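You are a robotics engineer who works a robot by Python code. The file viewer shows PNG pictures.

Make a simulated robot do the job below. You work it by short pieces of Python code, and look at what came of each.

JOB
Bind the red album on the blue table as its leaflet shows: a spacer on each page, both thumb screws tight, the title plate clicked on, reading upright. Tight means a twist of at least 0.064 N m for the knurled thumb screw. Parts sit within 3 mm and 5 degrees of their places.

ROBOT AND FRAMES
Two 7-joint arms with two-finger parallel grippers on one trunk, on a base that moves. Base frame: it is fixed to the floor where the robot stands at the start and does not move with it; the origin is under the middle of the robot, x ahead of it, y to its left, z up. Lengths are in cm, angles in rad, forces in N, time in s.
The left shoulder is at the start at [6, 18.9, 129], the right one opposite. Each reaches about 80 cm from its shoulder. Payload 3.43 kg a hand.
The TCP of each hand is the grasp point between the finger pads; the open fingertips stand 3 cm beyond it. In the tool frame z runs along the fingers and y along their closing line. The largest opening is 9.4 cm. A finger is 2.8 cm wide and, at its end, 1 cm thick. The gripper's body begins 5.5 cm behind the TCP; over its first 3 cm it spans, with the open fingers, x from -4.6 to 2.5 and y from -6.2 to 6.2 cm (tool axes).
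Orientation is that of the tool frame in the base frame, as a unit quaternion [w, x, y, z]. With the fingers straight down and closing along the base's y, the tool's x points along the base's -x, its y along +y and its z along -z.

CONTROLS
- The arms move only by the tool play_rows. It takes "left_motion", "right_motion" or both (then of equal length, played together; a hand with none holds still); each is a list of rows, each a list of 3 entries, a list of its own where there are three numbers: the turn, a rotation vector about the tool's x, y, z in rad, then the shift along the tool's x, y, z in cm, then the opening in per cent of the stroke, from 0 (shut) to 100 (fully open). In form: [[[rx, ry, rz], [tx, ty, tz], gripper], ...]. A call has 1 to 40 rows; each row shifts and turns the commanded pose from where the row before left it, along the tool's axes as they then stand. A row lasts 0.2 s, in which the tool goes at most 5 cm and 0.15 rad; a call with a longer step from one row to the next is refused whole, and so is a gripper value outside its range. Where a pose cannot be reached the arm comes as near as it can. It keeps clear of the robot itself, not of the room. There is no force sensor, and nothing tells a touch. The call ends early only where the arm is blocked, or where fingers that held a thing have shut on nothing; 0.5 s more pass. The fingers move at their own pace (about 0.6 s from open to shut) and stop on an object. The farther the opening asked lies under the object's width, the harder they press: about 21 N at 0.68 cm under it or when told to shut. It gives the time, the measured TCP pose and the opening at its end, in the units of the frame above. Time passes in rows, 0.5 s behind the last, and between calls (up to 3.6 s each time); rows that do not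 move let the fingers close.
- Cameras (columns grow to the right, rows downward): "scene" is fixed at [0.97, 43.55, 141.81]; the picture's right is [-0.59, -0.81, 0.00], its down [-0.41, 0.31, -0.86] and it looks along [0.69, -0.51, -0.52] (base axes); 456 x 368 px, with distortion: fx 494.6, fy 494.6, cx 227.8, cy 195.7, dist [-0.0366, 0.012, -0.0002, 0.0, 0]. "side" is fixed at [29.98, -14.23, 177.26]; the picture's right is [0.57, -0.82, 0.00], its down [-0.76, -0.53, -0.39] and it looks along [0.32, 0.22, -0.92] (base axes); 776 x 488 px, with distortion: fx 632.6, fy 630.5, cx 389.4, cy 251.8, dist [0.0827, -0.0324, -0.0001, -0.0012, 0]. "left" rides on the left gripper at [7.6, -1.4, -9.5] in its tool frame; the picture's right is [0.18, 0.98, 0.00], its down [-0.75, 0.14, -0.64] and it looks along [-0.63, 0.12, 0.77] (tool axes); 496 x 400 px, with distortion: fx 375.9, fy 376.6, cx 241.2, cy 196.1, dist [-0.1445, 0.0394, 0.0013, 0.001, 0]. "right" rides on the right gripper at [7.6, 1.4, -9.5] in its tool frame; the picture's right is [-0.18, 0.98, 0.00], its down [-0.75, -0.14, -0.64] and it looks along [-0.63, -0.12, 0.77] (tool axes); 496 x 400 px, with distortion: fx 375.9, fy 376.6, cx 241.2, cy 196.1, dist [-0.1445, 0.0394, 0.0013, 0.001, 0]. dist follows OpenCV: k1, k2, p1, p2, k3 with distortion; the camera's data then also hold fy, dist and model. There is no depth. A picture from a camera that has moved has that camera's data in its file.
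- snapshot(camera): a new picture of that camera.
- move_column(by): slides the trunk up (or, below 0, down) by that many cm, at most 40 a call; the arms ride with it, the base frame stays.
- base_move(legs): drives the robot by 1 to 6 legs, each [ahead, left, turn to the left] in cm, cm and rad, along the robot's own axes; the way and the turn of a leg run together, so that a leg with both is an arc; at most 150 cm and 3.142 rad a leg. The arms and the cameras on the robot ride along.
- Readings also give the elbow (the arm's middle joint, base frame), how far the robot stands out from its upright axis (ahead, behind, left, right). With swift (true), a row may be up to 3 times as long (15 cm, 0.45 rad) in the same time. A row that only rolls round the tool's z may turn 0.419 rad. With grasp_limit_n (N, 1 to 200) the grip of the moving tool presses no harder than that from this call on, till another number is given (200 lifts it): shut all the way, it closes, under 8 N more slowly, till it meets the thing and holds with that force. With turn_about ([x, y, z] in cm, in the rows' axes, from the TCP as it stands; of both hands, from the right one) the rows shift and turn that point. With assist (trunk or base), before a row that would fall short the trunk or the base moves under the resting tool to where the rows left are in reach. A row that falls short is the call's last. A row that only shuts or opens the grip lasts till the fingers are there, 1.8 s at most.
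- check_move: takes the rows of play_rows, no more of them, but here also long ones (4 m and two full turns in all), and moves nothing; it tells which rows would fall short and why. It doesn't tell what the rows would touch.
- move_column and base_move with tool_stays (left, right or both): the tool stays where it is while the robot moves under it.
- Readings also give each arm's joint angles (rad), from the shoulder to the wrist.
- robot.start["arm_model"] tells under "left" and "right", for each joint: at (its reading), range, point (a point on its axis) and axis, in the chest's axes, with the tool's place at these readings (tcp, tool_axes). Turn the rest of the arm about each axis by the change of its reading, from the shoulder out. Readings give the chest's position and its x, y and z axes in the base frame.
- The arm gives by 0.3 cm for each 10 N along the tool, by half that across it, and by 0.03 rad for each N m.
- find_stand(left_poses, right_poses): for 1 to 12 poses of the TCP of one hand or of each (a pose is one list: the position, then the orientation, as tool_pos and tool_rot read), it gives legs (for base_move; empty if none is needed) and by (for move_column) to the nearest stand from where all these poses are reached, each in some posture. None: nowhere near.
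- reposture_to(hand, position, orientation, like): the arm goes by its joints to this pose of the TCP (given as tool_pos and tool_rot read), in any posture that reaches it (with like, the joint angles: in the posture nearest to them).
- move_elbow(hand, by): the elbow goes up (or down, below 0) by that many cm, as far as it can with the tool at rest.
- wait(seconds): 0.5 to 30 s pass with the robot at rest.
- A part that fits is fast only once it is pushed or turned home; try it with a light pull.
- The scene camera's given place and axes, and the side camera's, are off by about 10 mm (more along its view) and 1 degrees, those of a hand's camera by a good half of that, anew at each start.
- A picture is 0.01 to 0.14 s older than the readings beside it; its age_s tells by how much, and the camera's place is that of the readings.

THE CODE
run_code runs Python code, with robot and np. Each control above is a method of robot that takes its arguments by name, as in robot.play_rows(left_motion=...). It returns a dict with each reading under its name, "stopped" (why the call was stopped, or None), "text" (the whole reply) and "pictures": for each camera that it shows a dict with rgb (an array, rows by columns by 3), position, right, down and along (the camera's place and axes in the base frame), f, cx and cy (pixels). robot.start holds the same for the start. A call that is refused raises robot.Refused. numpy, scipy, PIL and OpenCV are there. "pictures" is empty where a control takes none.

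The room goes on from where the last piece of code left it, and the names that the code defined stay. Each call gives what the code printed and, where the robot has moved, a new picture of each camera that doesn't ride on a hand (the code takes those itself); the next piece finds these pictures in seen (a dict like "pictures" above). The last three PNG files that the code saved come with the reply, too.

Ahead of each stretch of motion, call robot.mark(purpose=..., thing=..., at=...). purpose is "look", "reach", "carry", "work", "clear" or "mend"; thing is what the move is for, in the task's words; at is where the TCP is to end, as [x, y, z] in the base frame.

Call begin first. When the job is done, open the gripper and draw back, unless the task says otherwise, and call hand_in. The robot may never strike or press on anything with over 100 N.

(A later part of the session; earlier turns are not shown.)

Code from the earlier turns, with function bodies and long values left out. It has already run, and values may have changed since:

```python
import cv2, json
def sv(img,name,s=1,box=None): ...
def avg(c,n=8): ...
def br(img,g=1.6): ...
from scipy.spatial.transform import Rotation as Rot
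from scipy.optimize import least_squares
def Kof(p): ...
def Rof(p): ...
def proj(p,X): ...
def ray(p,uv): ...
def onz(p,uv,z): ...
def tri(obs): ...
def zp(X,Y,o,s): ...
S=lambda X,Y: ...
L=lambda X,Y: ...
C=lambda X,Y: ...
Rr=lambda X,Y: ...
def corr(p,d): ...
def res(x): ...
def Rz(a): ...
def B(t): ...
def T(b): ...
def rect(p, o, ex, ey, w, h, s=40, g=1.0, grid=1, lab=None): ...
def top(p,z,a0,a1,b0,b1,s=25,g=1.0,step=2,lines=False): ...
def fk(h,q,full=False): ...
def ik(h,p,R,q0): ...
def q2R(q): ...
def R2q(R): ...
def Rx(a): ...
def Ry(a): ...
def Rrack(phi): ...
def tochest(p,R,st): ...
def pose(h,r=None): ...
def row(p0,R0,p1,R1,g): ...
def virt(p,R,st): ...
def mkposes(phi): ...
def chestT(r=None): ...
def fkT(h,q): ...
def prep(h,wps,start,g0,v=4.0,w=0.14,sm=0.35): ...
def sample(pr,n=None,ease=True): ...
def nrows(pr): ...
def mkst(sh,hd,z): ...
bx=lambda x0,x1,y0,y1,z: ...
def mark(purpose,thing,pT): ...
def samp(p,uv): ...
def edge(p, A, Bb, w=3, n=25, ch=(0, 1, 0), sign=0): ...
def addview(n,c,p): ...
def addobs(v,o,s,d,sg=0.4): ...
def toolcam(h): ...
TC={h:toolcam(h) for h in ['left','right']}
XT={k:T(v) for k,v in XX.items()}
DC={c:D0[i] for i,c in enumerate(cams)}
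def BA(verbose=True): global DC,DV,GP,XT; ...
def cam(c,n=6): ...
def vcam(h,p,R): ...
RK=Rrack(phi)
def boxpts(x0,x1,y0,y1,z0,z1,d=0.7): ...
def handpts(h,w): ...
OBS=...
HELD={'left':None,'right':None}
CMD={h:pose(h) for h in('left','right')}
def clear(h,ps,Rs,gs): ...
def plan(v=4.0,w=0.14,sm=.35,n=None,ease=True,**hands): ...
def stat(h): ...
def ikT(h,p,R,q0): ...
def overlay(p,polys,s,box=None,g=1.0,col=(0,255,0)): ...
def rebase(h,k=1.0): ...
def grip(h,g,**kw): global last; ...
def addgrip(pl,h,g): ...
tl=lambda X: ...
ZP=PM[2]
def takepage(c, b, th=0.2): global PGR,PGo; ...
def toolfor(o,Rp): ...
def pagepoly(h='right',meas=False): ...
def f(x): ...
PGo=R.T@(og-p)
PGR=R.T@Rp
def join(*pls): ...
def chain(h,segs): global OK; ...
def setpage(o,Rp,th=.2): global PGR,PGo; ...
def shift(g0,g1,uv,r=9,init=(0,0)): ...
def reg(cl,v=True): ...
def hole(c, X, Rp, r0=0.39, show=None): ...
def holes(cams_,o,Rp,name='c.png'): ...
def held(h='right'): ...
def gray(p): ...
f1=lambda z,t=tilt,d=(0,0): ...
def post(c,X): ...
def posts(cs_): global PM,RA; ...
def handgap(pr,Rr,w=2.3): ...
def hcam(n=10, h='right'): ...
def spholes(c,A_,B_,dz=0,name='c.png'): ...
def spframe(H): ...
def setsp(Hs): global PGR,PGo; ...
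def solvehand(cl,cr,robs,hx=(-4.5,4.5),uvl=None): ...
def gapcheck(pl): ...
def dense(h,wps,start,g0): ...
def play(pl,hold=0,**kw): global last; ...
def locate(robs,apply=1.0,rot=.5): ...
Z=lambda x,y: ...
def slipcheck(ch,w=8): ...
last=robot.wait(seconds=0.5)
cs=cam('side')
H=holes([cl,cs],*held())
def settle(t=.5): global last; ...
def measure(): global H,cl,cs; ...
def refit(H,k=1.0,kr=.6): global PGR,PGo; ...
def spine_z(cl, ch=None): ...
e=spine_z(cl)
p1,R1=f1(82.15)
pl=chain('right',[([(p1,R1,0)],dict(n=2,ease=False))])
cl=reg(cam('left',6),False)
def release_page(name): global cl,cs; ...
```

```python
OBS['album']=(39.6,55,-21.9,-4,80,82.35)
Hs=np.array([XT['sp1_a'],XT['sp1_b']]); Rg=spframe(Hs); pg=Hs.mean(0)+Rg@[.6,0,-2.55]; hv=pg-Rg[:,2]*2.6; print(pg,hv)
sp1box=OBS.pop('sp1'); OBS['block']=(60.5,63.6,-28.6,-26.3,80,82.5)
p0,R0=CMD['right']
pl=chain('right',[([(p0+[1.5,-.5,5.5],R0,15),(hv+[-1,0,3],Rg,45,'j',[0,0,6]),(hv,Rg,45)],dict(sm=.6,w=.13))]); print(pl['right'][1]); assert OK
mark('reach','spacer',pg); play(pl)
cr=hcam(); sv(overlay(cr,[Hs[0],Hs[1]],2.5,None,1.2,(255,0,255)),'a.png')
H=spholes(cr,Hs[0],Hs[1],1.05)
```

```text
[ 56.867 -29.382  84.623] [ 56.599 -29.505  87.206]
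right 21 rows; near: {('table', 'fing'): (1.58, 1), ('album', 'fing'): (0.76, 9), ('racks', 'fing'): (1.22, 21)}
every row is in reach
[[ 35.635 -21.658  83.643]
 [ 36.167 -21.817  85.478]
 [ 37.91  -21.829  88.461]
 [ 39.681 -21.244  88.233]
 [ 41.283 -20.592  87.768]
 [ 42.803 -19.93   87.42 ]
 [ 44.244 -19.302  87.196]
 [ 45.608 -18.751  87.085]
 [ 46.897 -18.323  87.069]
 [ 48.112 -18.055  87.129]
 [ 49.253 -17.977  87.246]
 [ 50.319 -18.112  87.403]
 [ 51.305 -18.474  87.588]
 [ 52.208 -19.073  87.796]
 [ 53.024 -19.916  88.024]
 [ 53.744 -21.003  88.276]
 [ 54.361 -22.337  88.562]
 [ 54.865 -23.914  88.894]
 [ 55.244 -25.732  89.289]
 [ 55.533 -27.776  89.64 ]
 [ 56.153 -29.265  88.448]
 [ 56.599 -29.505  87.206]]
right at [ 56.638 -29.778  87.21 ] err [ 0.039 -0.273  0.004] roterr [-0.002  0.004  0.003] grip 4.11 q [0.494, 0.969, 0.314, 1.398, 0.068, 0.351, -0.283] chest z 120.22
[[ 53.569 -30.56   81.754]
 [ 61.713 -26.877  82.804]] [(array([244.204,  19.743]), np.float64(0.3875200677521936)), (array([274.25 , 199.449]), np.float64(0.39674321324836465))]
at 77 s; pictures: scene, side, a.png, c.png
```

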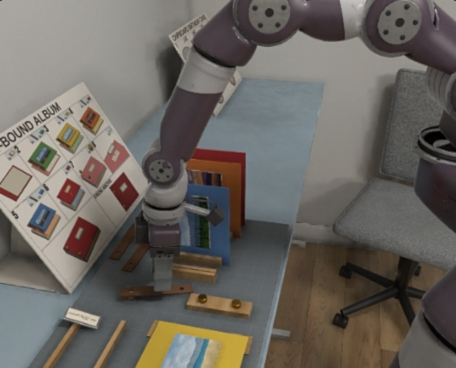

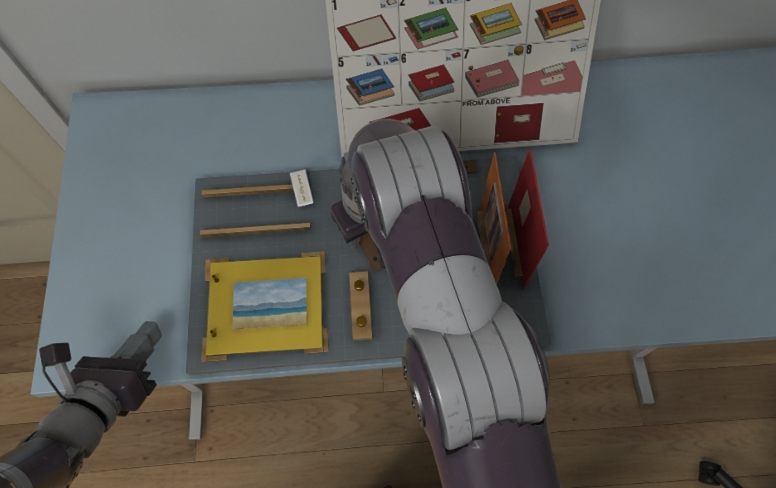

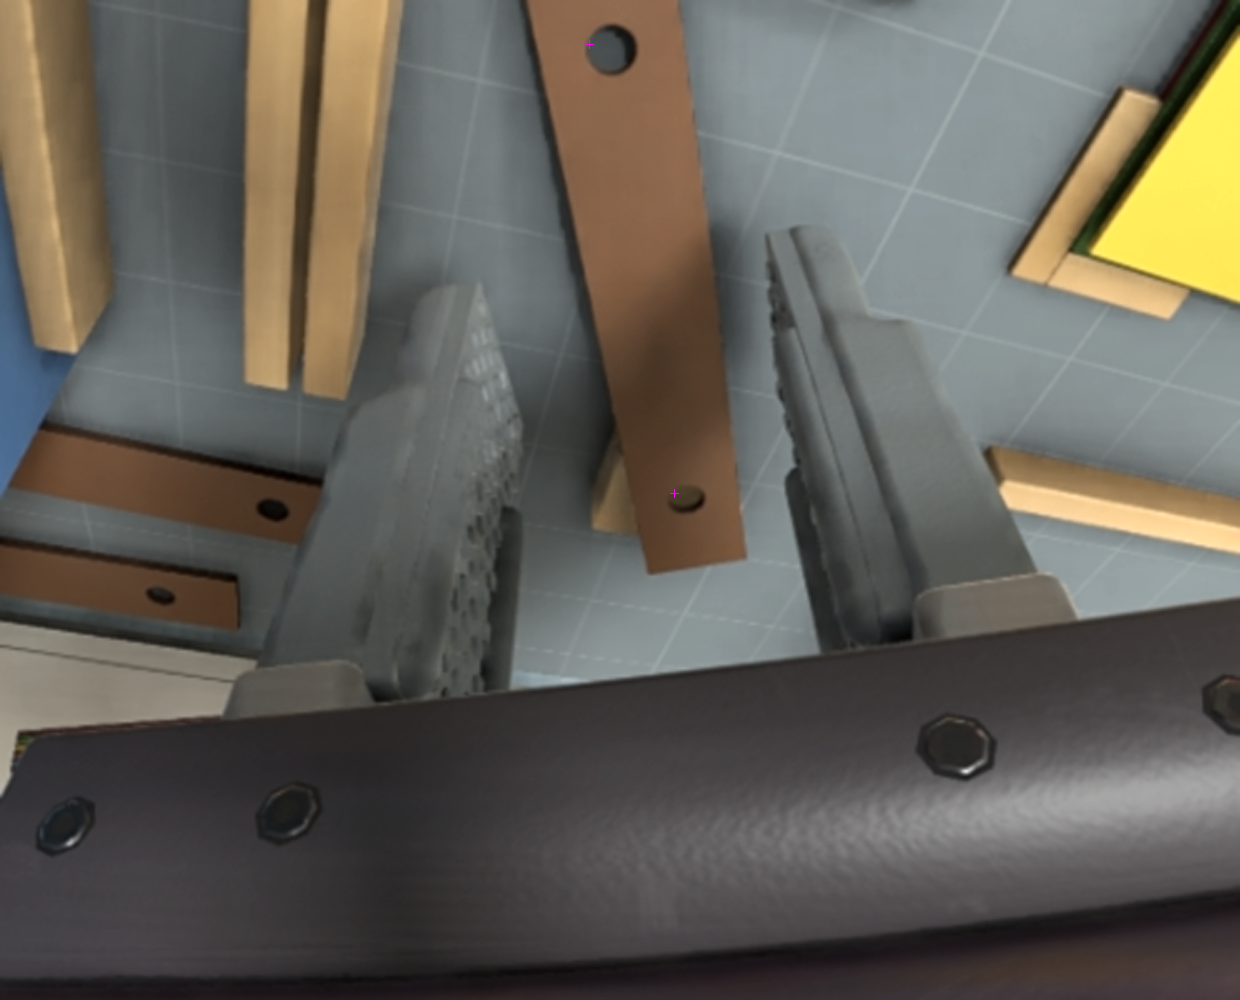

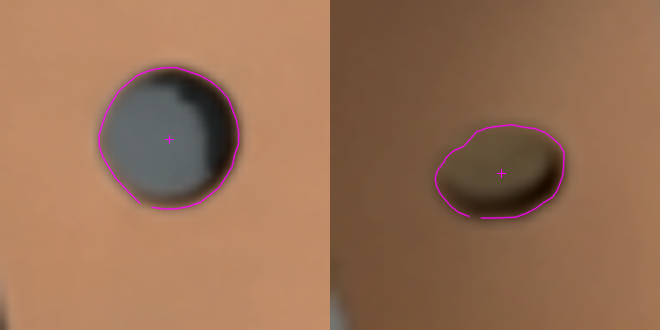

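```python
Hm=.65*H+.35*Hs; Rg=spframe(Hm); pg=Hm.mean(0)+Rg@[.7,0,-2.58]
pl=chain('right',[([(pg,Rg,36)],dict(n=3))]); assert OK; play(addgrip(pl,'right',0))
assert 1.9<last['right_grip_width']<2.35
cr=hcam(); p,R=CMD['right']
def inhand(cr,x0=3.8):
    p,R=CMD['right']; show=[]; Rp=R@np.diag([-1.,1,-1]); u=[hole(cr,p+R@[x,0,2.65],Rp,.35,show)[0] for x in(x0,x0-9)]; sv(np.hstack(show),'c.png')
    t=corr(TC['right'],DC['right']); z=least_squares(lambda z:np.linalg.norm(onz(t,u[0],z[0])-onz(t,u[1],z[0]))-9.0,[2.7]).x[0]
    Ht=np.array([onz(t,v,z) for v in u]); print('in hand',Ht); return Ht@R.T+p
setsp(inhand(cr))
ph,Rh=f1(ZP+.75,0,(-.05,-.08)); mark('carry','spacer',ph-[0,0,2])
pl=chain('right',[([(pg+[0,0,3],Rg,0),(pg+[-2,5,4.8],Rg,0),(ph+[0,-.5,1.7],Rh,0),(ph,Rh,0)],dict(sm=.4,v=3.5))]); gapcheck(pl); assert OK; play(pl); settle()
cr=hcam(); cl=reg(cam('left',10),False); setsp(inhand(cr))
sv(np.hstack([overlay(cr,[XT['post_n'],XT['jig_fr'],XT['jig_fr2']],3.5,(0,0,340,290),1.1,(255,0,255))[:1015],overlay(cl,[XT['post_n'],XT['post_f']],3.5,(270,0,400,290),1.3,(255,0,255))[:1015]]),'a.png')
H=holes([cl,cr],*held())
```

```text
right 3 rows; near: {('racks', 'fing'): (1.2, 1), ('table', 'fing'): (0.53, 3), ('block', 'fing'): (2.07, 3)}
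every row is in reach
right at [ 56.859 -29.351  84.74 ] err [ 0.111 -0.119  0.022] roterr [-0.002  0.005 -0.001] grip 2.1 q [0.487, 1.044, 0.316, 1.339, 0.068, 0.333, -0.265] chest z 120.22
in hand [[ 3.809  0.006  2.518]
 [-5.191  0.003  2.518]]
right 10 rows; near: {('table', 'fing'): (1.37, 1), ('racks', 'fing'): (2.29, 1), ('block', 'fing'): (1.95, 1), ('table', 'held'): (1.1, 1), ('racks', 'held'): (1.37, 1), ('holder', 'held'): (0.62, 1), ('block', 'held'): (0.73, 1), ('posts', 'fing'): (0.61, 10), ('posts', 'held'): (0.47, 10), ('album', 'fing'): (1.64, 10), ('album', 'held'): (1.87, 10)}
every row is in reach
gap to left hand 2.201514112368656
right at [46.454 -5.276 86.99 ] err [-0.135  0.107  0.001] roterr [-0.003 -0.003 -0.001] grip 2.1 q [-0.07, 1.131, 0.213, 1.155, -0.009, 0.641, 0.789] chest z 120.18
in hand [[ 3.851 -0.     2.477]
 [-5.149  0.004  2.477]]
hole [42.718 -5.382 84.455] vs post [-0.107 -0.092  0.735] [array([-0. , -0.6]), array([-0.3, -1.1])] [np.float64(0.382), np.float64(0.347)]
hole [51.781 -5.392 84.404] vs post [-0.053 -0.082  0.682] [array([ 0.3, -0.7]), array([-0.1, -1. ])] [np.float64(0.383), np.float64(0.358)]
dist 9.062912497686895
at 82 s; pictures: scene, side, a.png, c.png
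```

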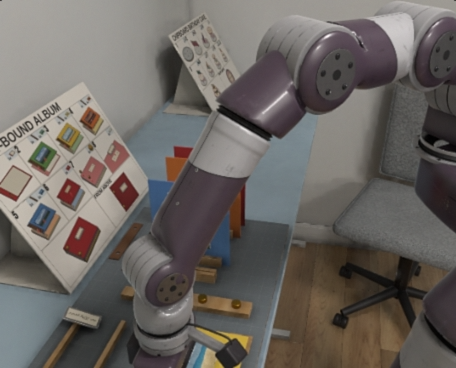

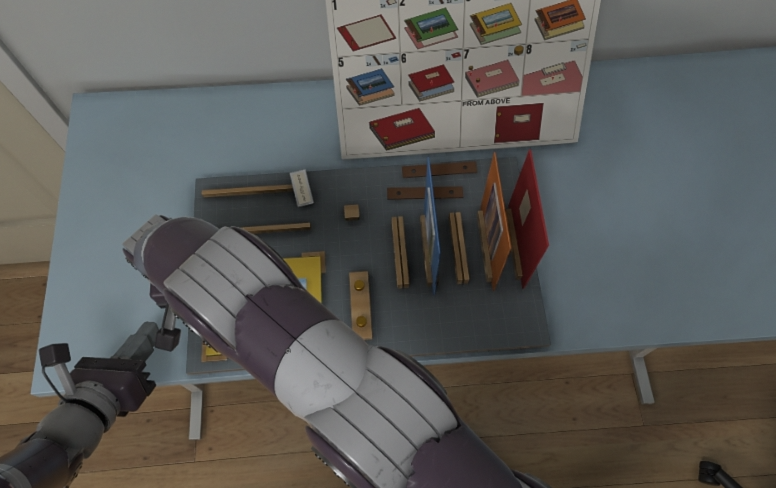

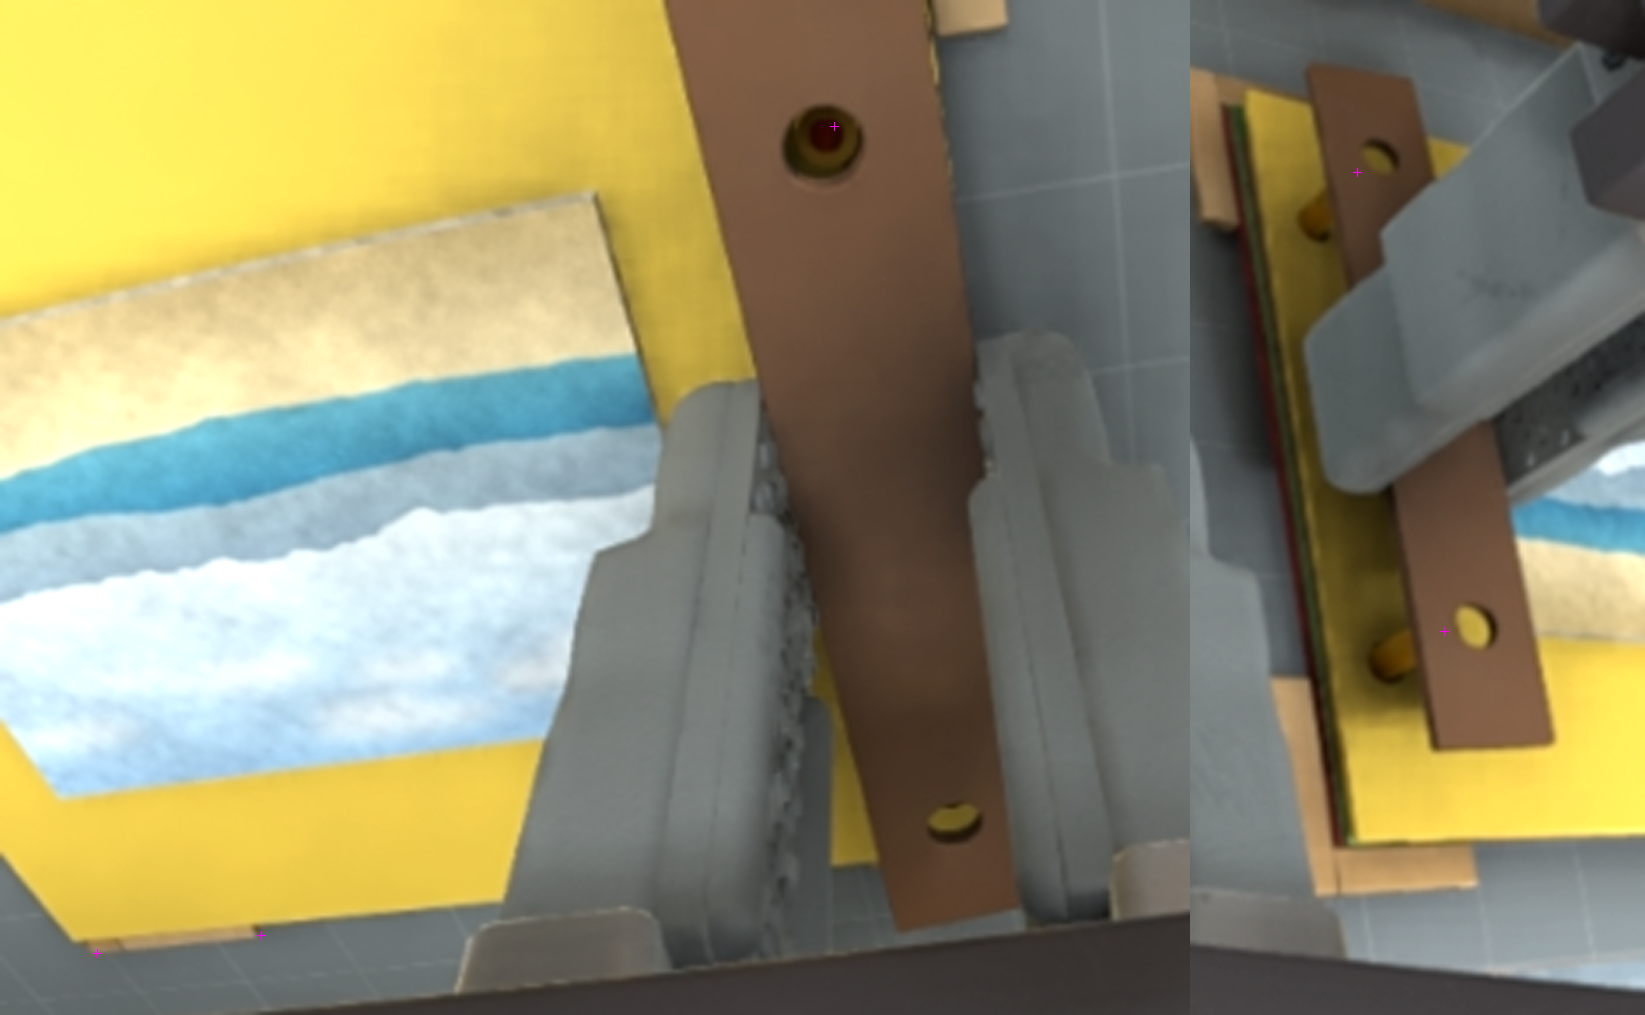

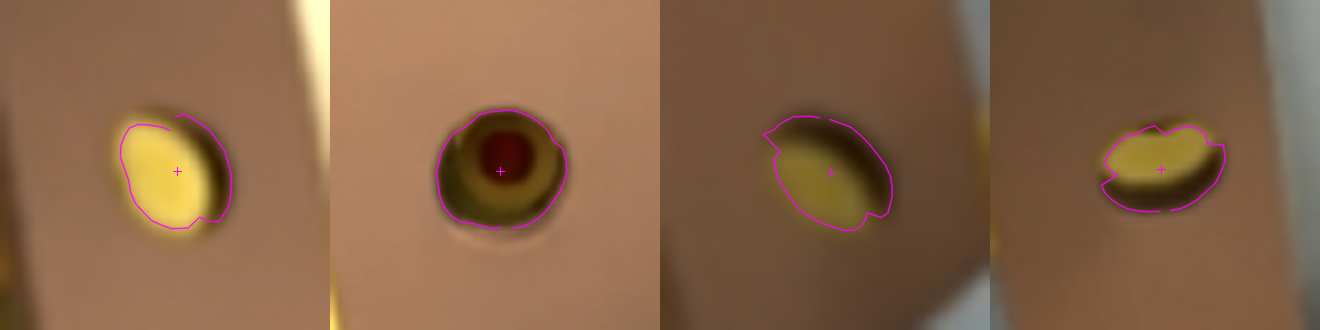

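```python
def bore(cr,un):
    x,y=int(un[0]),int(un[1]); k=13; y0=max(y-k,0)
    im=cv2.resize(cr['fl'][y0:y+k,x-k:x+k],None,fx=4,fy=4,interpolation=cv2.INTER_CUBIC); r=(im[...,0]-im[...,1])/(im[...,0]+im[...,1]+8)
    m=r>.42; ys,xs=np.nonzero(m); print('bore area px',m.sum()/16)
    return np.array([(xs.mean()+.5)/4-.5+x-k,(ys.mean()+.5)/4-.5+y0])
def spmeasure(wait=True):
    global cr,cl,H
    if wait: settle()
    cr=hcam(); cl=reg(cam('left',10),False); o,Rp=held(); un=hole(cr,o-Rp[:,0]*4.5,Rp)[0]; ub=bore(cr,un); print(ub-un)
    H=solvehand(cl,cr,[(XT['post_n'],ub-un+proj(cr,B(o-Rp[:,0]*4.5))[0],.4)])
    sv(np.hstack([overlay(cr,[],4,(170,0,340,265),1.5),overlay(cl,[XT['post_n'],XT['post_f']],4,(255,0,420,265),1.3,(255,0,255))]),'a.png')
    return np.linalg.norm((H-[XT['post_n'],XT['post_f']])[:,:2],axis=1).max()
spmeasure(False); refit(H)
pl=chain('right',[([(*f1(ZP+.42,0,(0,0)),0)],dict(n=2))]); assert OK; play(pl)
e=spmeasure(); print(e)
```

```text
bore area px 61.1875
[ 0.981 -2.738]
[-0.069  0.097  0.003 -0.001  0.003  0.001] [-0.4  0.6  0.1  0.2  1.1  0.2 -1.  -0.3  0.5 -1.   0.5  0.5]
[[-0.164  0.007  0.808]
 [-0.172  0.019  0.778]]
right 2 rows; near: {('posts', 'fing'): (0.55, 2), ('album', 'fing'): (1.26, 2), ('posts', 'held'): (0.13, 2), ('album', 'held'): (1.53, 2)}
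every row is in reach
right at [46.68  -5.474 86.51 ] err [-0.072 -0.079 -0.106] roterr [-0.003 -0.001  0.   ] grip 2.1 q [-0.066, 1.143, 0.211, 1.145, -0.009, 0.639, 0.784] chest z 120.18
bore area px 61.5625
[ 4.188 -5.217]
[ 0.02  -0.12  -0.009 -0.001  0.004  0.003] [ 0.5 -0.7  0.3 -0.   1.   0.8 -0.9  0.1  0.7 -0.6  0.1  0.2]
[[ 0.015 -0.137  0.426]
 [ 0.007 -0.107  0.391]]
0.13803365239967733
at 84 s; pictures: scene, side, a.png
```

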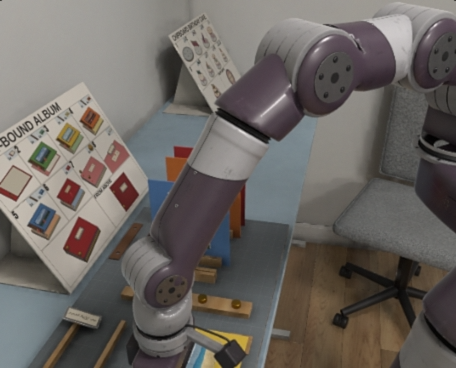

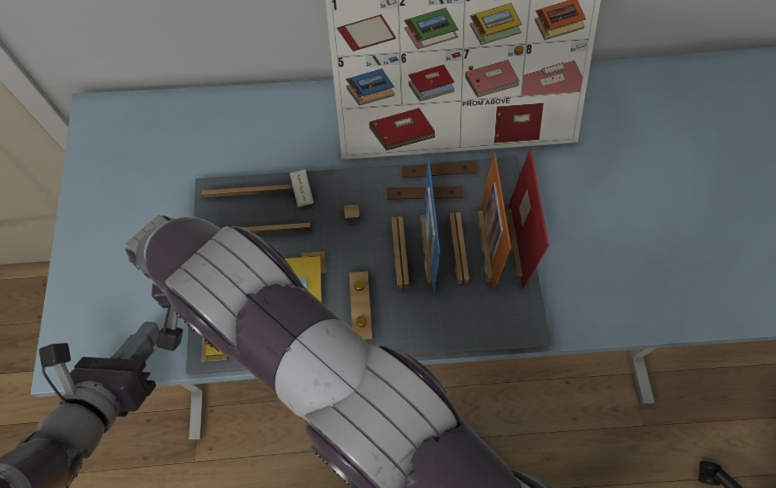

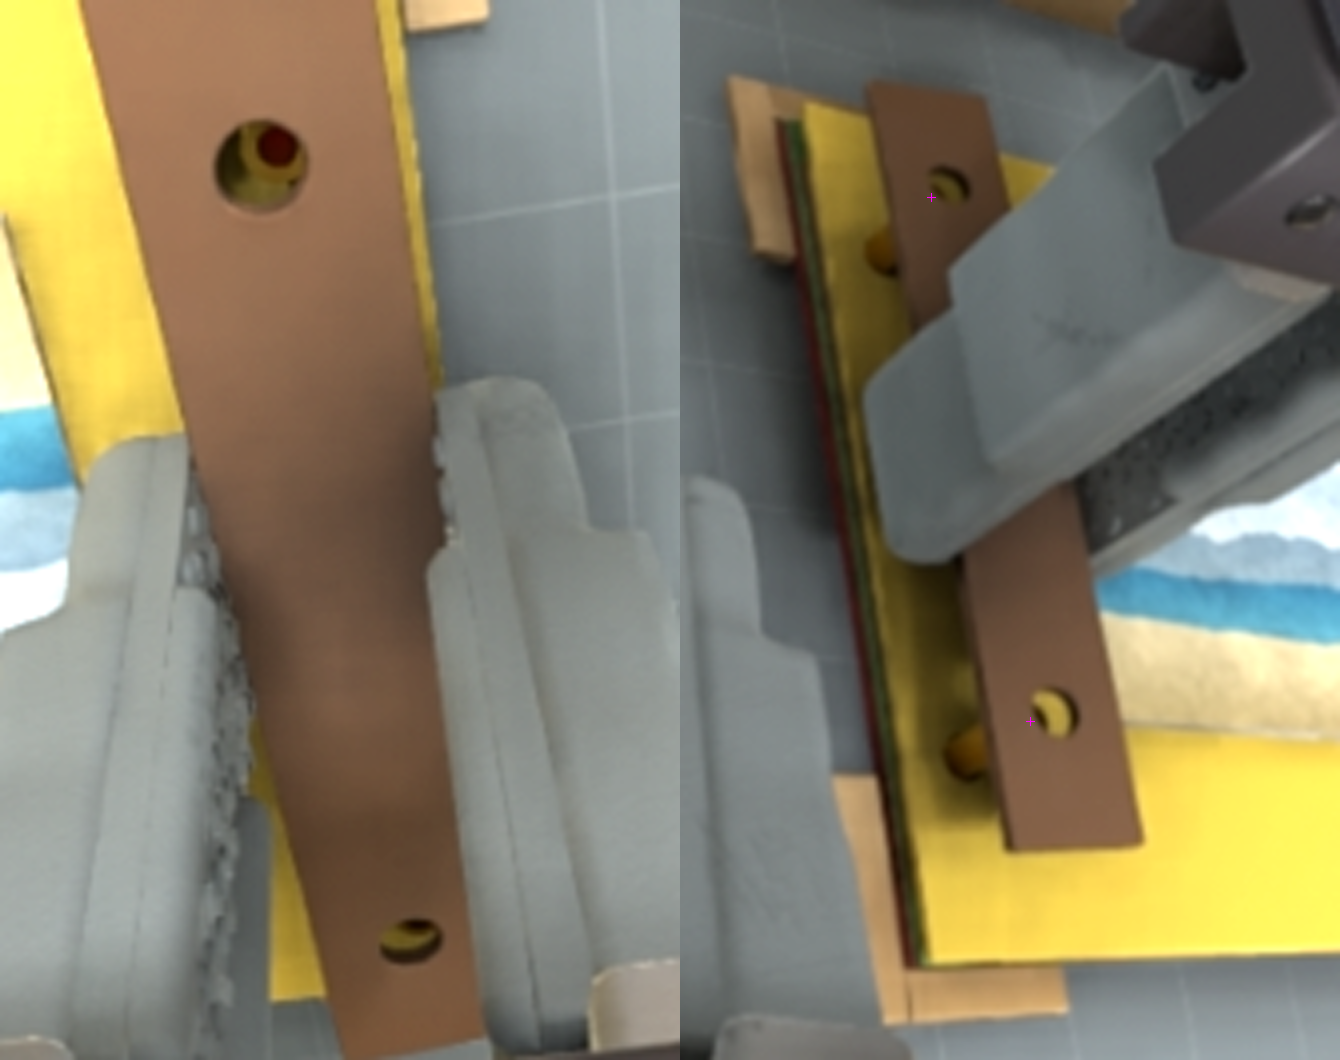

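```python
refit(H,.62,.5)
pl=chain('right',[([(*f1(ZP+.34,0,(0,0)),0)],dict(n=2,ease=False))]); assert OK; play(pl)
e=spmeasure(); print(e)
if e<.065:
    pl=chain('right',[([(*f1(ZP-.12,0),0)],dict(n=3,ease=False))]); assert OK; play(pl)
    spmeasure(False)
```

```text
right 2 rows; near: {('posts', 'fing'): (0.57, 1), ('album', 'fing'): (1.19, 2), ('posts', 'held'): (0.05, 2), ('album', 'held'): (1.44, 2), ('table', 'fing'): (2.49, 2)}
every row is in reach
right at [46.677 -5.446 86.46 ] err [-0.064 -0.127 -0.082] roterr [-0.    -0.003  0.002] grip 2.1 q [-0.066, 1.145, 0.211, 1.143, -0.01, 0.637, 0.789] chest z 120.19
bore area px 61.1875
[ 3.318 -5.027]
[ 0.027 -0.106  0.013 -0.     0.001  0.002] [ 0.4 -0.5  0.4 -0.   0.5  0.2 -0.5 -0.4  0.2 -0.4  0.2  0.4]
[[ 0.029 -0.112  0.358]
 [ 0.02  -0.098  0.348]]
0.11553036196734688
at 85 s; pictures: scene, side, a.png
```

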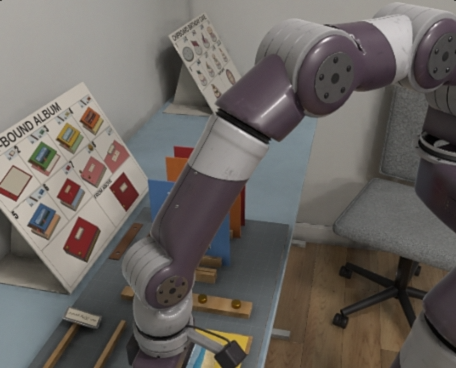

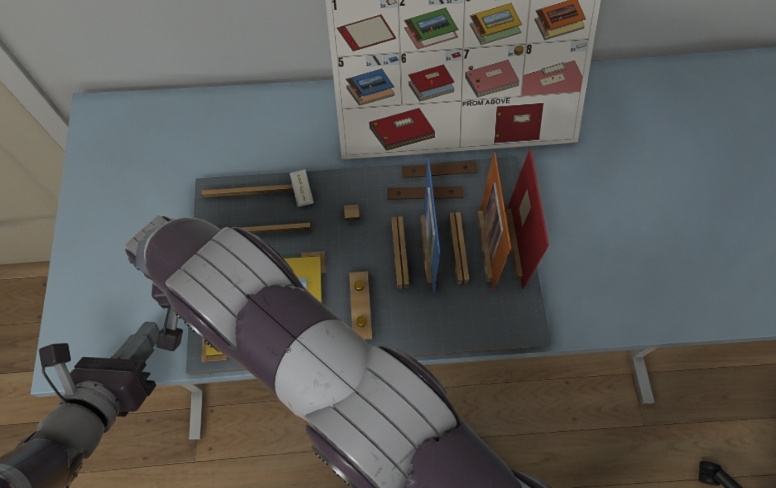

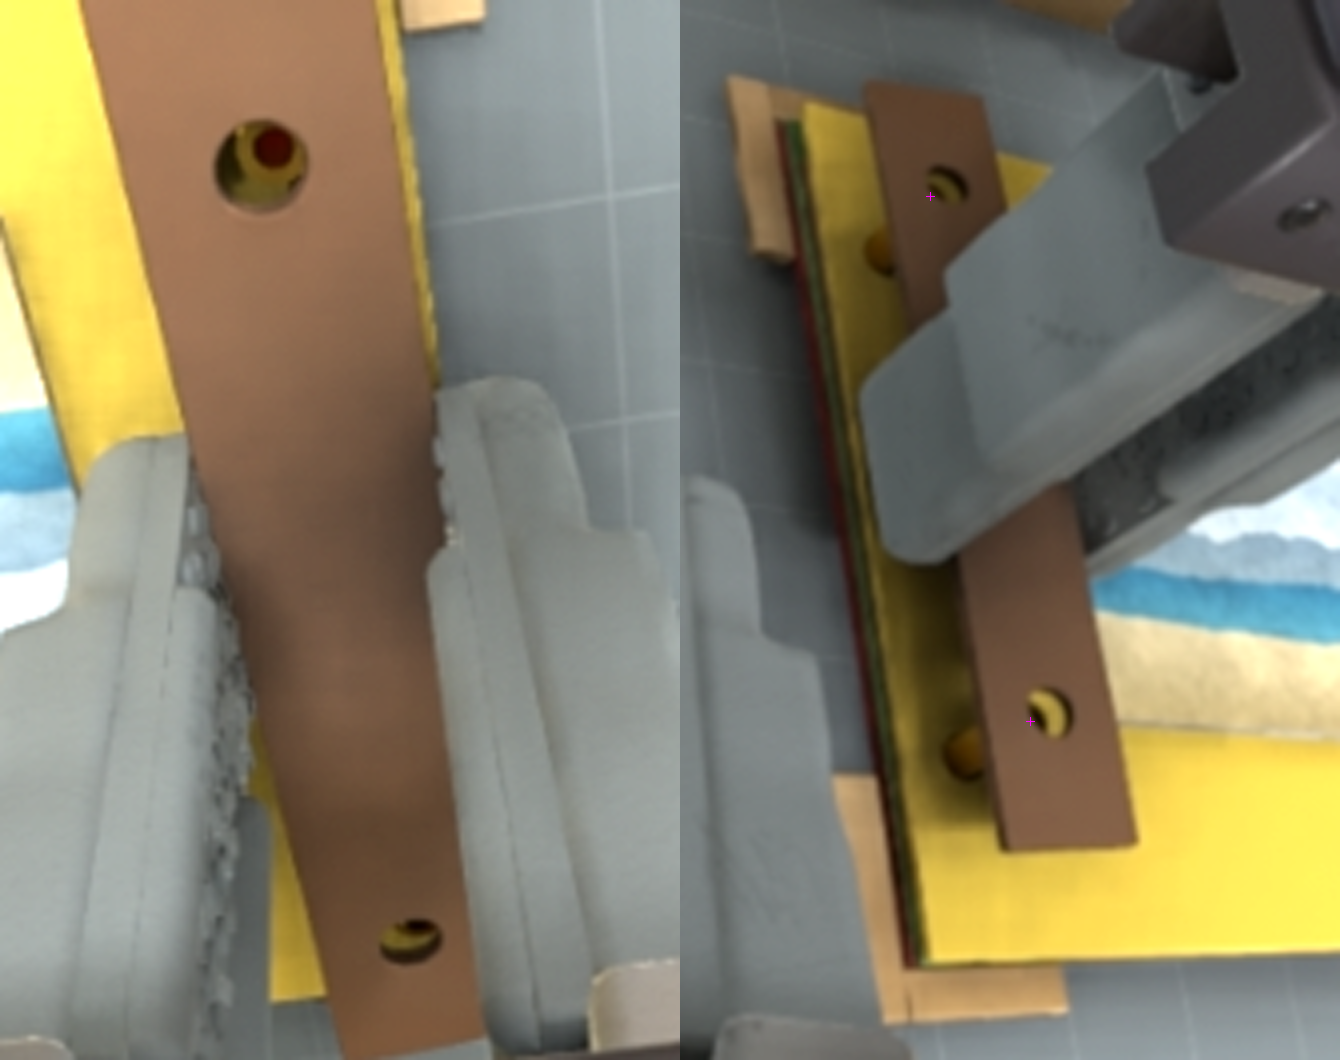

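```python
refit(H,.9,.5)
pl=chain('right',[([(*f1(ZP+.34,0),0)],dict(n=1)),([(*f1(ZP+.0,0),0)],dict(n=3,ease=False))]); assert OK; play(pl)
e=spmeasure(); print(e)
```

```text
right 4 rows; near: {('table', 'fing'): (2.13, 4), ('posts', 'fing'): (0.67, 4), ('album', 'fing'): (0.83, 4), ('posts', 'held'): (-0.3, 4), ('album', 'held'): (1.09, 4), ('table', 'held'): (2.39, 4)}
every row is in reach
right at [46.733 -5.156 86.09 ] err [ 0.016  0.067 -0.1  ] roterr [-0.005  0.002  0.   ] grip 2.1 q [-0.066, 1.161, 0.208, 1.129, -0.009, 0.642, 0.785] chest z 120.18
bore area px 57.25
[ 0.119 -0.816]
[ 0.051  0.022 -0.046 -0.002  0.003  0.006] [ 0.4 -0.1 -0.1 -0.   0.6  1.6 -0.6  1.7  1.3  0.4 -0.5 -1. ]
[[ 0.048 -0.008 -0.033]
 [ 0.04   0.05  -0.062]]
0.06361944421835643
at 86 s; pictures: scene, side, a.png
```

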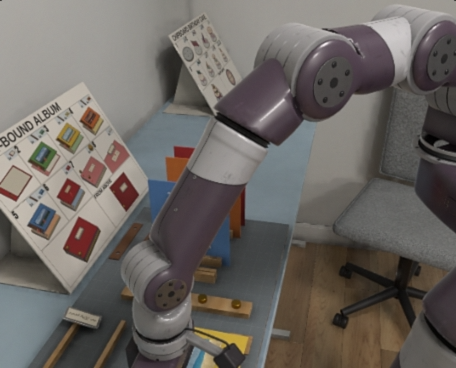

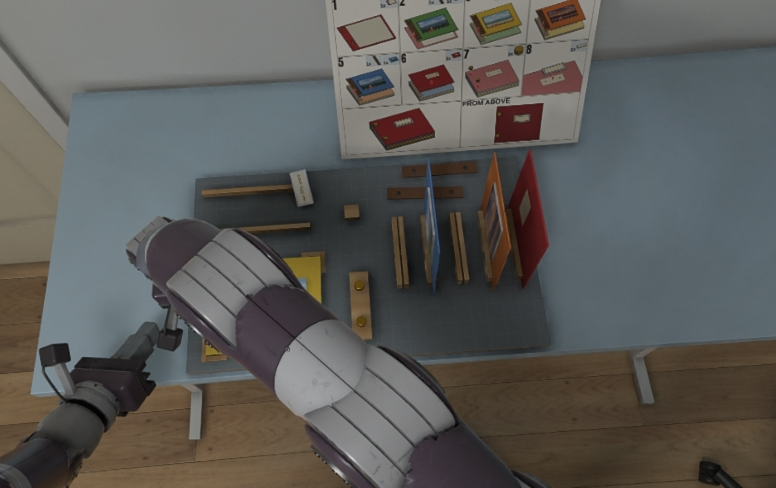

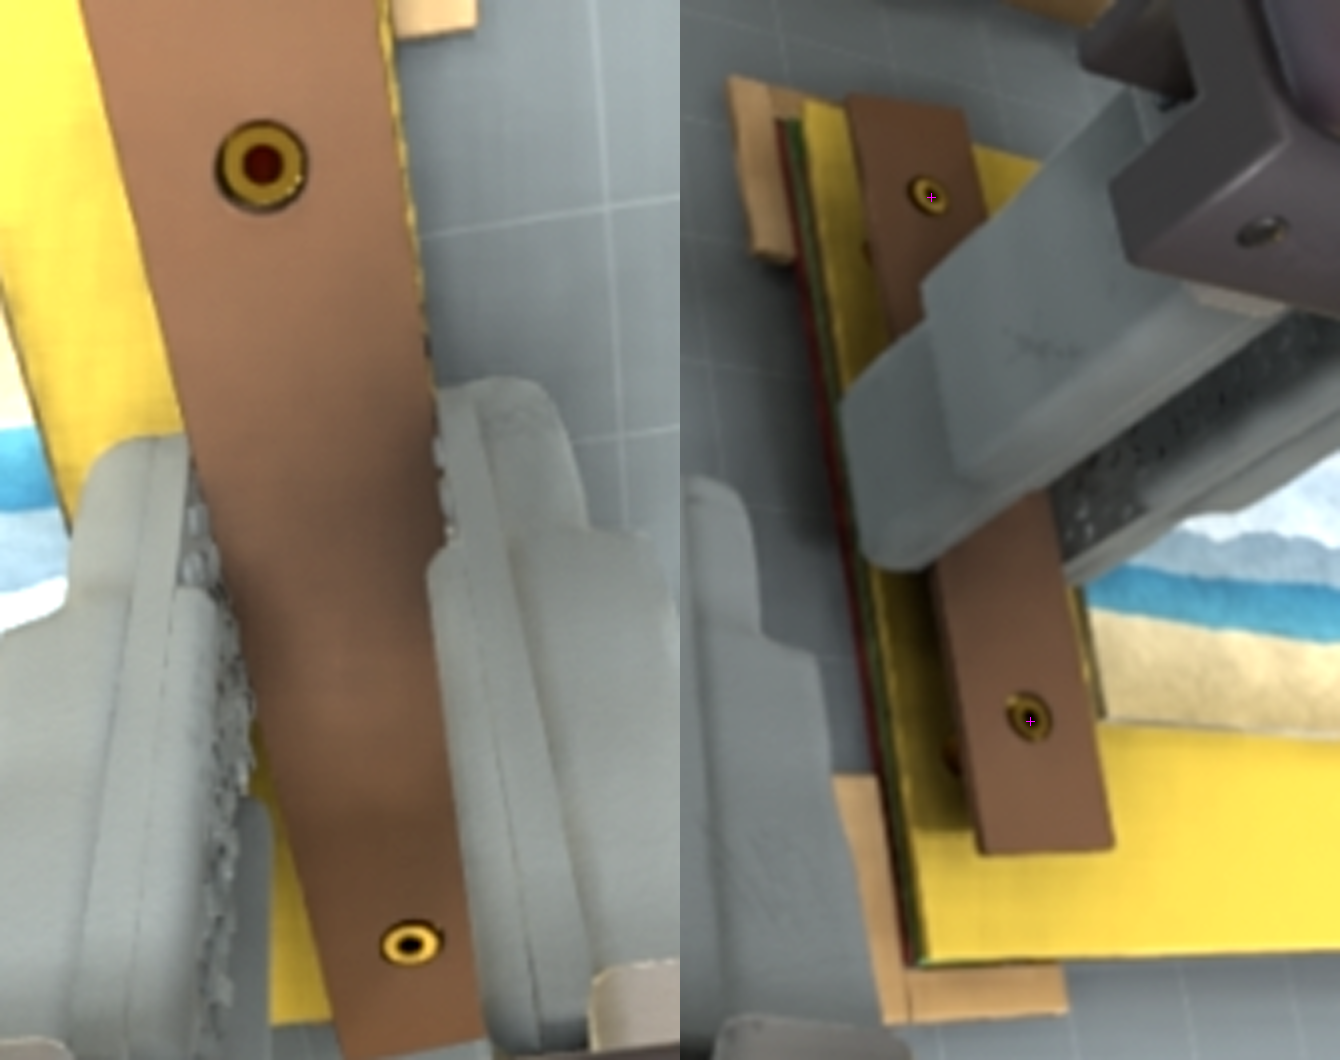

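```python
def release_spacer(z):
    global cl
    p1,R1=f1(z,0,(-.02,-.01))
    pl=chain('right',[([(p1,R1,0)],dict(n=max(1,int((CMD['right'][0][2]-p1[2])/.4+.6)),ease=False))]); assert OK; mark('carry','spacer',p1); play(pl)
    HELD['right']=None; mark('clear','spacer',p1+[0,0,2.6]); grip('right',29)
    pl=chain('right',[([(p1+[0,0,2.6],R1,29)],dict(n=2))]); assert OK; play(pl)
    cl=reg(cam('left',10),False); posts([cl]); sv(overlay(cl,[XT['post_n'],XT['post_f']],4,(255,0,420,265),1.3,(255,0,255)),'b.png')
release_spacer(82.75)
def reach_page(b,name,bump=[0,0,4]):
    global pg,pl
    pg=np.array([45.58,b,97.25]); p0,R0=CMD['right']
    pl=chain('right',[([(p0+[0,-3,1.5],R0,29),(pg+[-.6,0,5.5],RK,26,'j',bump,1.3)],dict(sm=.6,v=3.4,w=.115)),([(pg+[0,0,.6],RK,26)],dict(n=4))]); gapcheck(pl); print(pl['right'][1]); assert OK
    c_=clear('right',pl['right'][1][:-4],pl['right'][2][:-4],[26]*40); print(c_); assert min(v[0] for k,v in c_.items() if v[1]>1)>1.3
    mark('reach',name,pg); play(pl); settle()
reach_page(-49.32,'orange page',[-2,0,7])
cr=hcam(); p,R=CMD['right']
def showrack(c,others):
    sv(overlay(cr,[tl([[1.33,0,3],[1.33,0,-4]]),[XT[c+'_tf'],XT[c+'_tn'],XT[c+'_tn']*.6+.4*XT[c+'_bn']]]+[XT[k+e] for k in others for e in('_tn','_tf')],3,(0,0,496,260),1.2,(255,0,255)),'a.png')
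showrack('o','rb')
```

```text
right 3 rows; near: {('table', 'fing'): (1.16, 3), ('posts', 'fing'): (0.67, 1), ('album', 'fing'): (-0.14, 3), ('table', 'held'): (1.42, 3), ('posts', 'held'): (-0.35, 1), ('album', 'held'): (0.12, 3)}
every row is in reach
right at [46.714 -5.322 85.38 ] err [ 0.017 -0.088  0.161] roterr [-0.005  0.002  0.   ] grip 2.1 q [-0.068, 1.18, 0.211, 1.117, -0.009, 0.63, 0.787] chest z 120.18
None
right at [46.719 -5.364 85.38 ] err [ 0.021 -0.13   0.161] roterr [-0.005  0.002  0.   ] grip 2.71 q [-0.066, 1.18, 0.211, 1.117, -0.007, 0.632, 0.785] chest z 120.18
right 2 rows; near: {('table', 'fing'): (1.81, 1), ('posts', 'fing'): (0.99, 1), ('album', 'fing'): (0.51, 1)}
every row is in reach
right at [46.553 -5.345 87.91 ] err [-0.144 -0.111  0.091] roterr [-0.003  0.001  0.   ] grip 2.71 q [-0.068, 1.11, 0.213, 1.161, -0.007, 0.654, 0.785] chest z 120.18
post_n [42.825 -5.29  83.72 ] [array([42.865, -5.32 , 83.72 ])]
post_f [51.833 -5.31  83.722] [array([51.863, -5.32 , 83.722])]
right 22 rows; near: {('posts', 'fing'): (1.42, 1), ('b', 'body'): (0.94, 10), ('b', 'fing'): (-0.4, 12), ('o', 'fing'): (0.6, 20), ('r', 'fing'): (2.06, 22)}
every row is in reach
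gap to left hand 2.371278946240569
[[ 46.698  -5.234  87.819]
 [ 46.857  -6.735  88.484]
 [ 48.035  -9.663  89.334]
 [ 49.883 -12.363  89.773]
 [ 51.534 -15.152  90.391]
 [ 52.868 -18.053  91.223]
 [ 53.871 -21.03   92.232]
 [ 54.538 -24.049  93.384]
 [ 54.869 -27.082  94.642]
 [ 54.867 -30.104  95.966]
 [ 54.536 -33.099  97.312]
 [ 53.874 -36.052  98.628]
 [ 52.874 -38.948  99.853]
 [ 51.535 -41.748 100.91 ]
 [ 50.016 -44.175 101.671]
 [ 48.424 -46.178 102.16 ]
 [ 46.796 -47.818 102.476]
 [ 45.56  -48.862 102.665]
 [ 44.98  -49.32  102.75 ]
 [ 45.085 -49.32  101.89 ]
 [ 45.296 -49.32  100.171]
 [ 45.506 -49.32   98.452]
 [ 45.58  -49.32   97.85 ]]
{('posts', 'fing'): (1.4, 1), ('b', 'body'): (0.94, 10), ('b', 'fing'): (-0.37, 12), ('o', 'fing'): (0.9, 15)}
Traceback (most recent call last):
  File "code61", line 16, in <module>
    reach_page(-49.32,'orange page',[-2,0,7])
    ~~~~~~~~~~^^^^^^^^^^^^^^^^^^^^^^^^^^^^^^^
  File "code61", line 14, in reach_page
    c_=clear('right',pl['right'][1][:-4],pl['right'][2][:-4],[26]*40); print(c_); assert min(v[0] for k,v in c_.items() if v[1]>1)>1.3
                                                                                         ^^^^^^^^^^^^^^^^^^^^^^^^^^^^^^^^^^^^^^^^^^^^^
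AssertionError
at 89 s; pictures: scene, side, b.png
```

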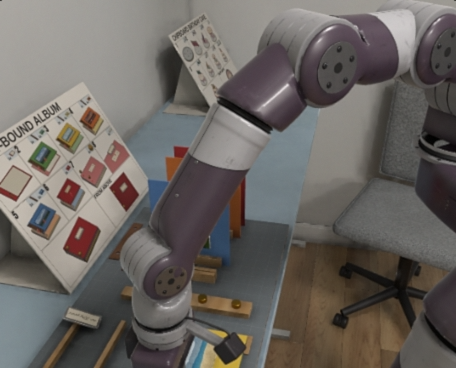

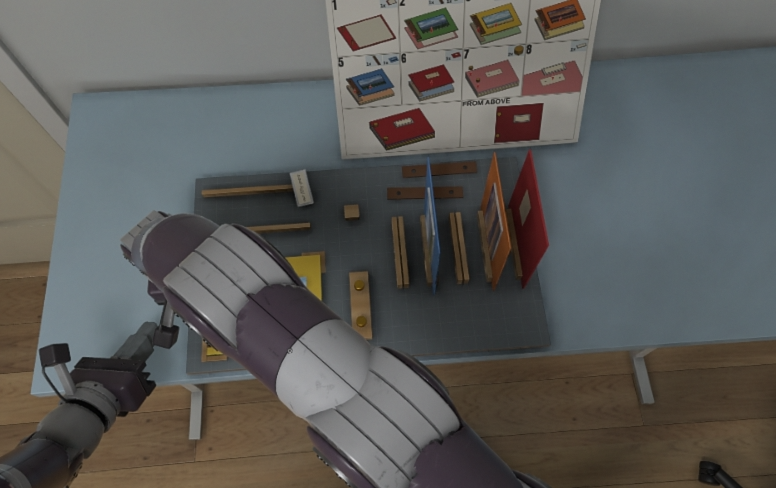

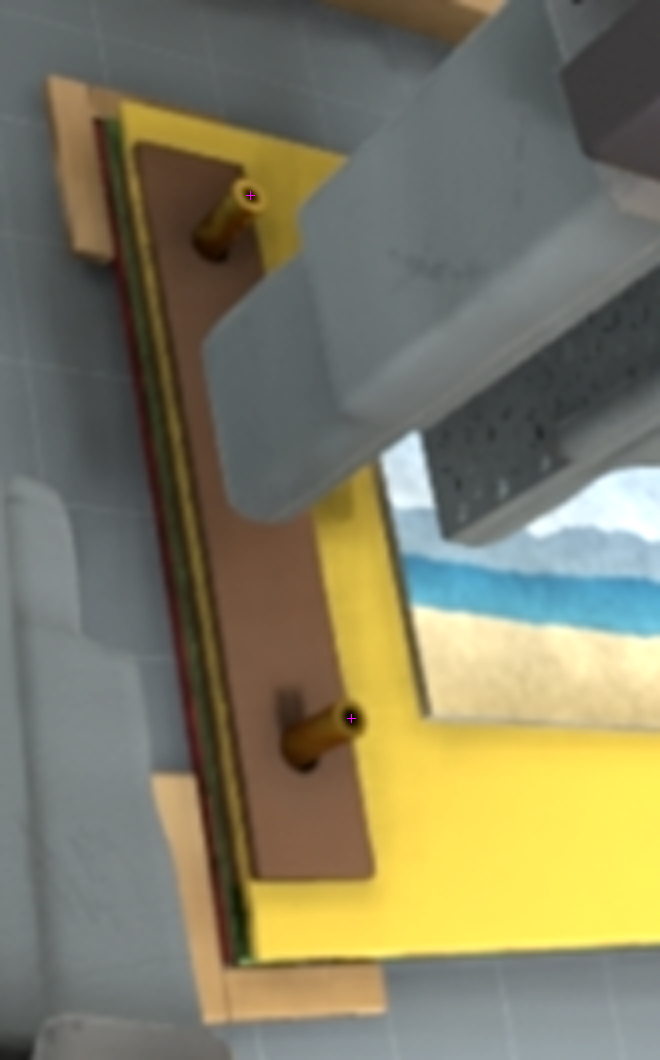

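```python
def reach_page(b,name,bump=[0,0,4],pw=1.3):
    global pg,pl
    pg=np.array([45.58,b,97.25]); p0,R0=CMD['right']
    pl=chain('right',[([(p0+[0,-3,1.5],R0,29),(pg+[-.6,0,6],RK,26,'j',bump,pw)],dict(sm=.6,v=3.6,w=.115)),([(pg+[0,0,.6],RK,26)],dict(n=4))]); gapcheck(pl); assert OK
    c_=clear('right',pl['right'][1][:-4],pl['right'][2][:-4],[26]*40); print(c_); assert min([9]+[v[0] for k,v in c_.items() if v[1]>1])>1.3
    mark('reach',name,pg); play(pl); settle()
reach_page(-49.32,'orange page',[-3.5,0,11.5])
cr=hcam(); p,R=CMD['right']
def showrack(c,others):
    sv(overlay(cr,[tl([[1.33,0,3],[1.33,0,-4]]),[XT[c+'_tf'],XT[c+'_tn'],XT[c+'_tn']*.6+.4*XT[c+'_bn']]]+[XT[k+e] for k in others for e in('_tn','_tf')],3,(0,0,496,260),1.2,(255,0,255)),'a.png')
showrack('o','rb')
```

```text
right 22 rows; near: {('posts', 'fing'): (1.44, 1), ('b', 'fing'): (1.68, 11), ('o', 'fing'): (0.6, 20), ('r', 'fing'): (2.06, 22)}
every row is in reach
gap to left hand 2.371278946240569
{('posts', 'fing'): (1.42, 1), ('b', 'fing'): (1.74, 11), ('o', 'fing'): (2.4, 18)}
right at [ 45.741 -49.392  97.85 ] err [ 0.161 -0.072  0.   ] roterr [-0.002  0.006  0.006] grip 2.41 q [1.264, 0.6, 0.984, 1.955, -0.538, -1.648, -0.208] chest z 120.18
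at 94 s; pictures: scene, side, a.png
```

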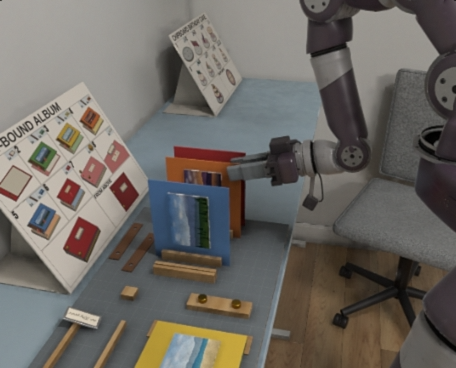

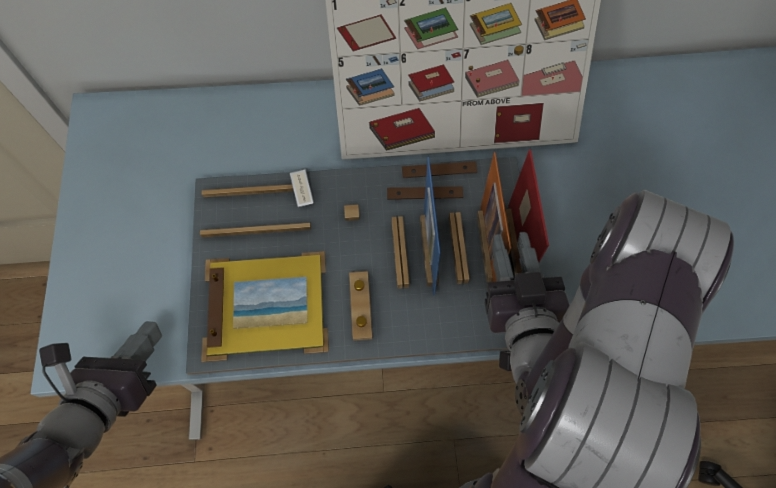

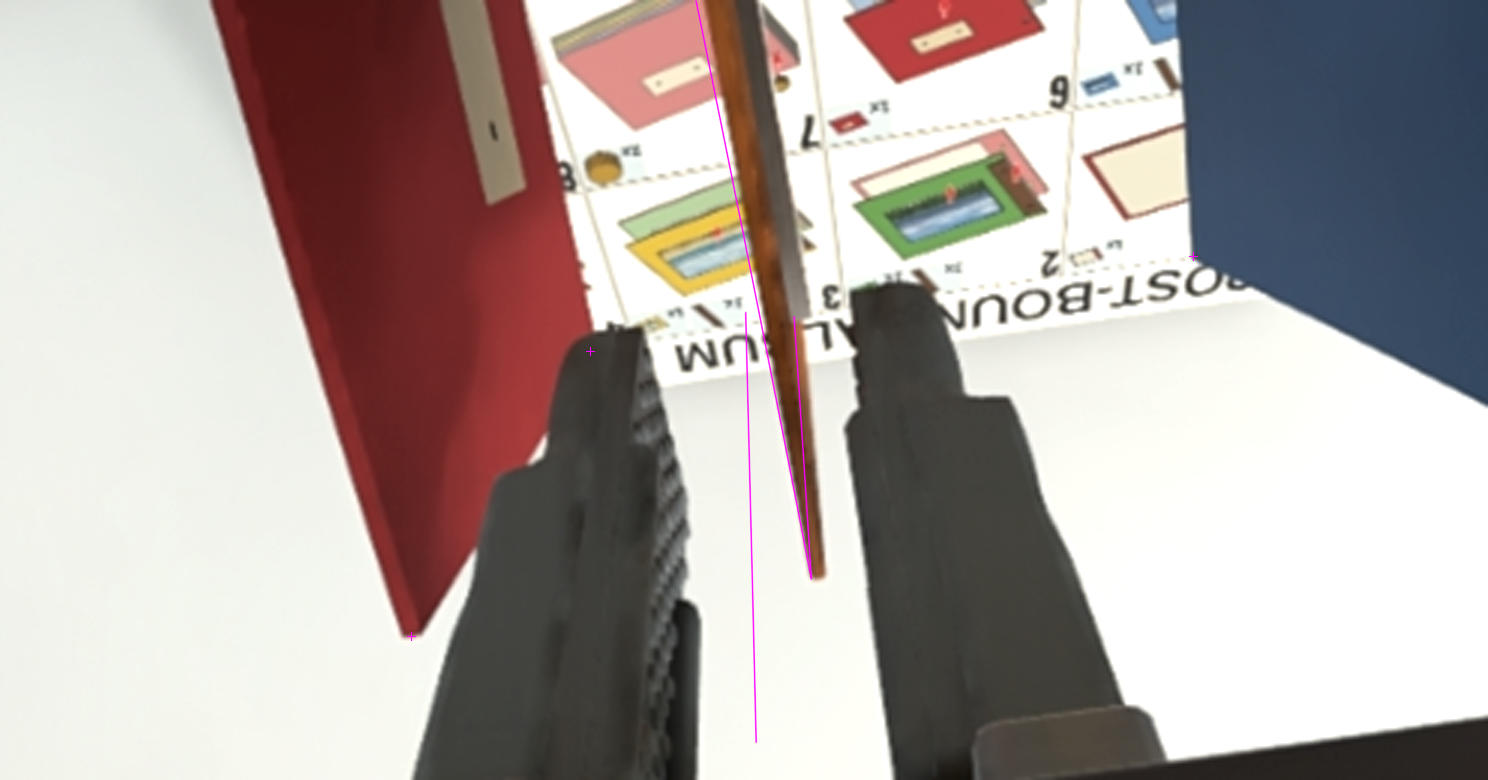

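```python
def take(c,name,th=.2):
    global pl
    pl=chain('right',[([(pg,RK,20)],dict(n=1))]); assert OK; play(addgrip(pl,'right',0)); assert th-.17<last['right_grip_width']<th+.05
    OBS.pop(c); setpage([54.2,pg[1]+th/2,82.25],Rx(-np.pi/2),th); mark('carry',name,[38.5,-20.2,84.5])
    pl=chain('right',[([(pg+[0,0,1.0],RK,0)],dict(n=4,ease=False))]); assert OK; play(pl)
pg[1]=-49.23; take('o','orange page'); assert slipcheck((1,0,-1),5) or True
```

```text
right 1 rows; near: {('o', 'fing'): (0.37, 1), ('r', 'fing'): (2.33, 1)}
every row is in reach
right at [ 45.811 -49.449  97.48 ] err [ 0.231 -0.219  0.23 ] roterr [-0.003 -0.     0.001] grip 0.12 q [1.257, 0.621, 0.99, 1.936, -0.529, -1.658, -0.208] chest z 120.29
right 4 rows; near: {('table', 'held'): (0.17, 1), ('racks', 'held'): (-1.68, 3)}
every row is in reach
right at [ 45.561 -49.374  98.26 ] err [-0.019 -0.144  0.01 ] roterr [0.    0.    0.001] grip 0.12 q [1.257, 0.588, 0.986, 1.965, -0.527, -1.653, -0.202] chest z 120.22
top edge off px 0.5999999999999766 0.4999999999999769
at 96 s; pictures: scene, side, b.png
```

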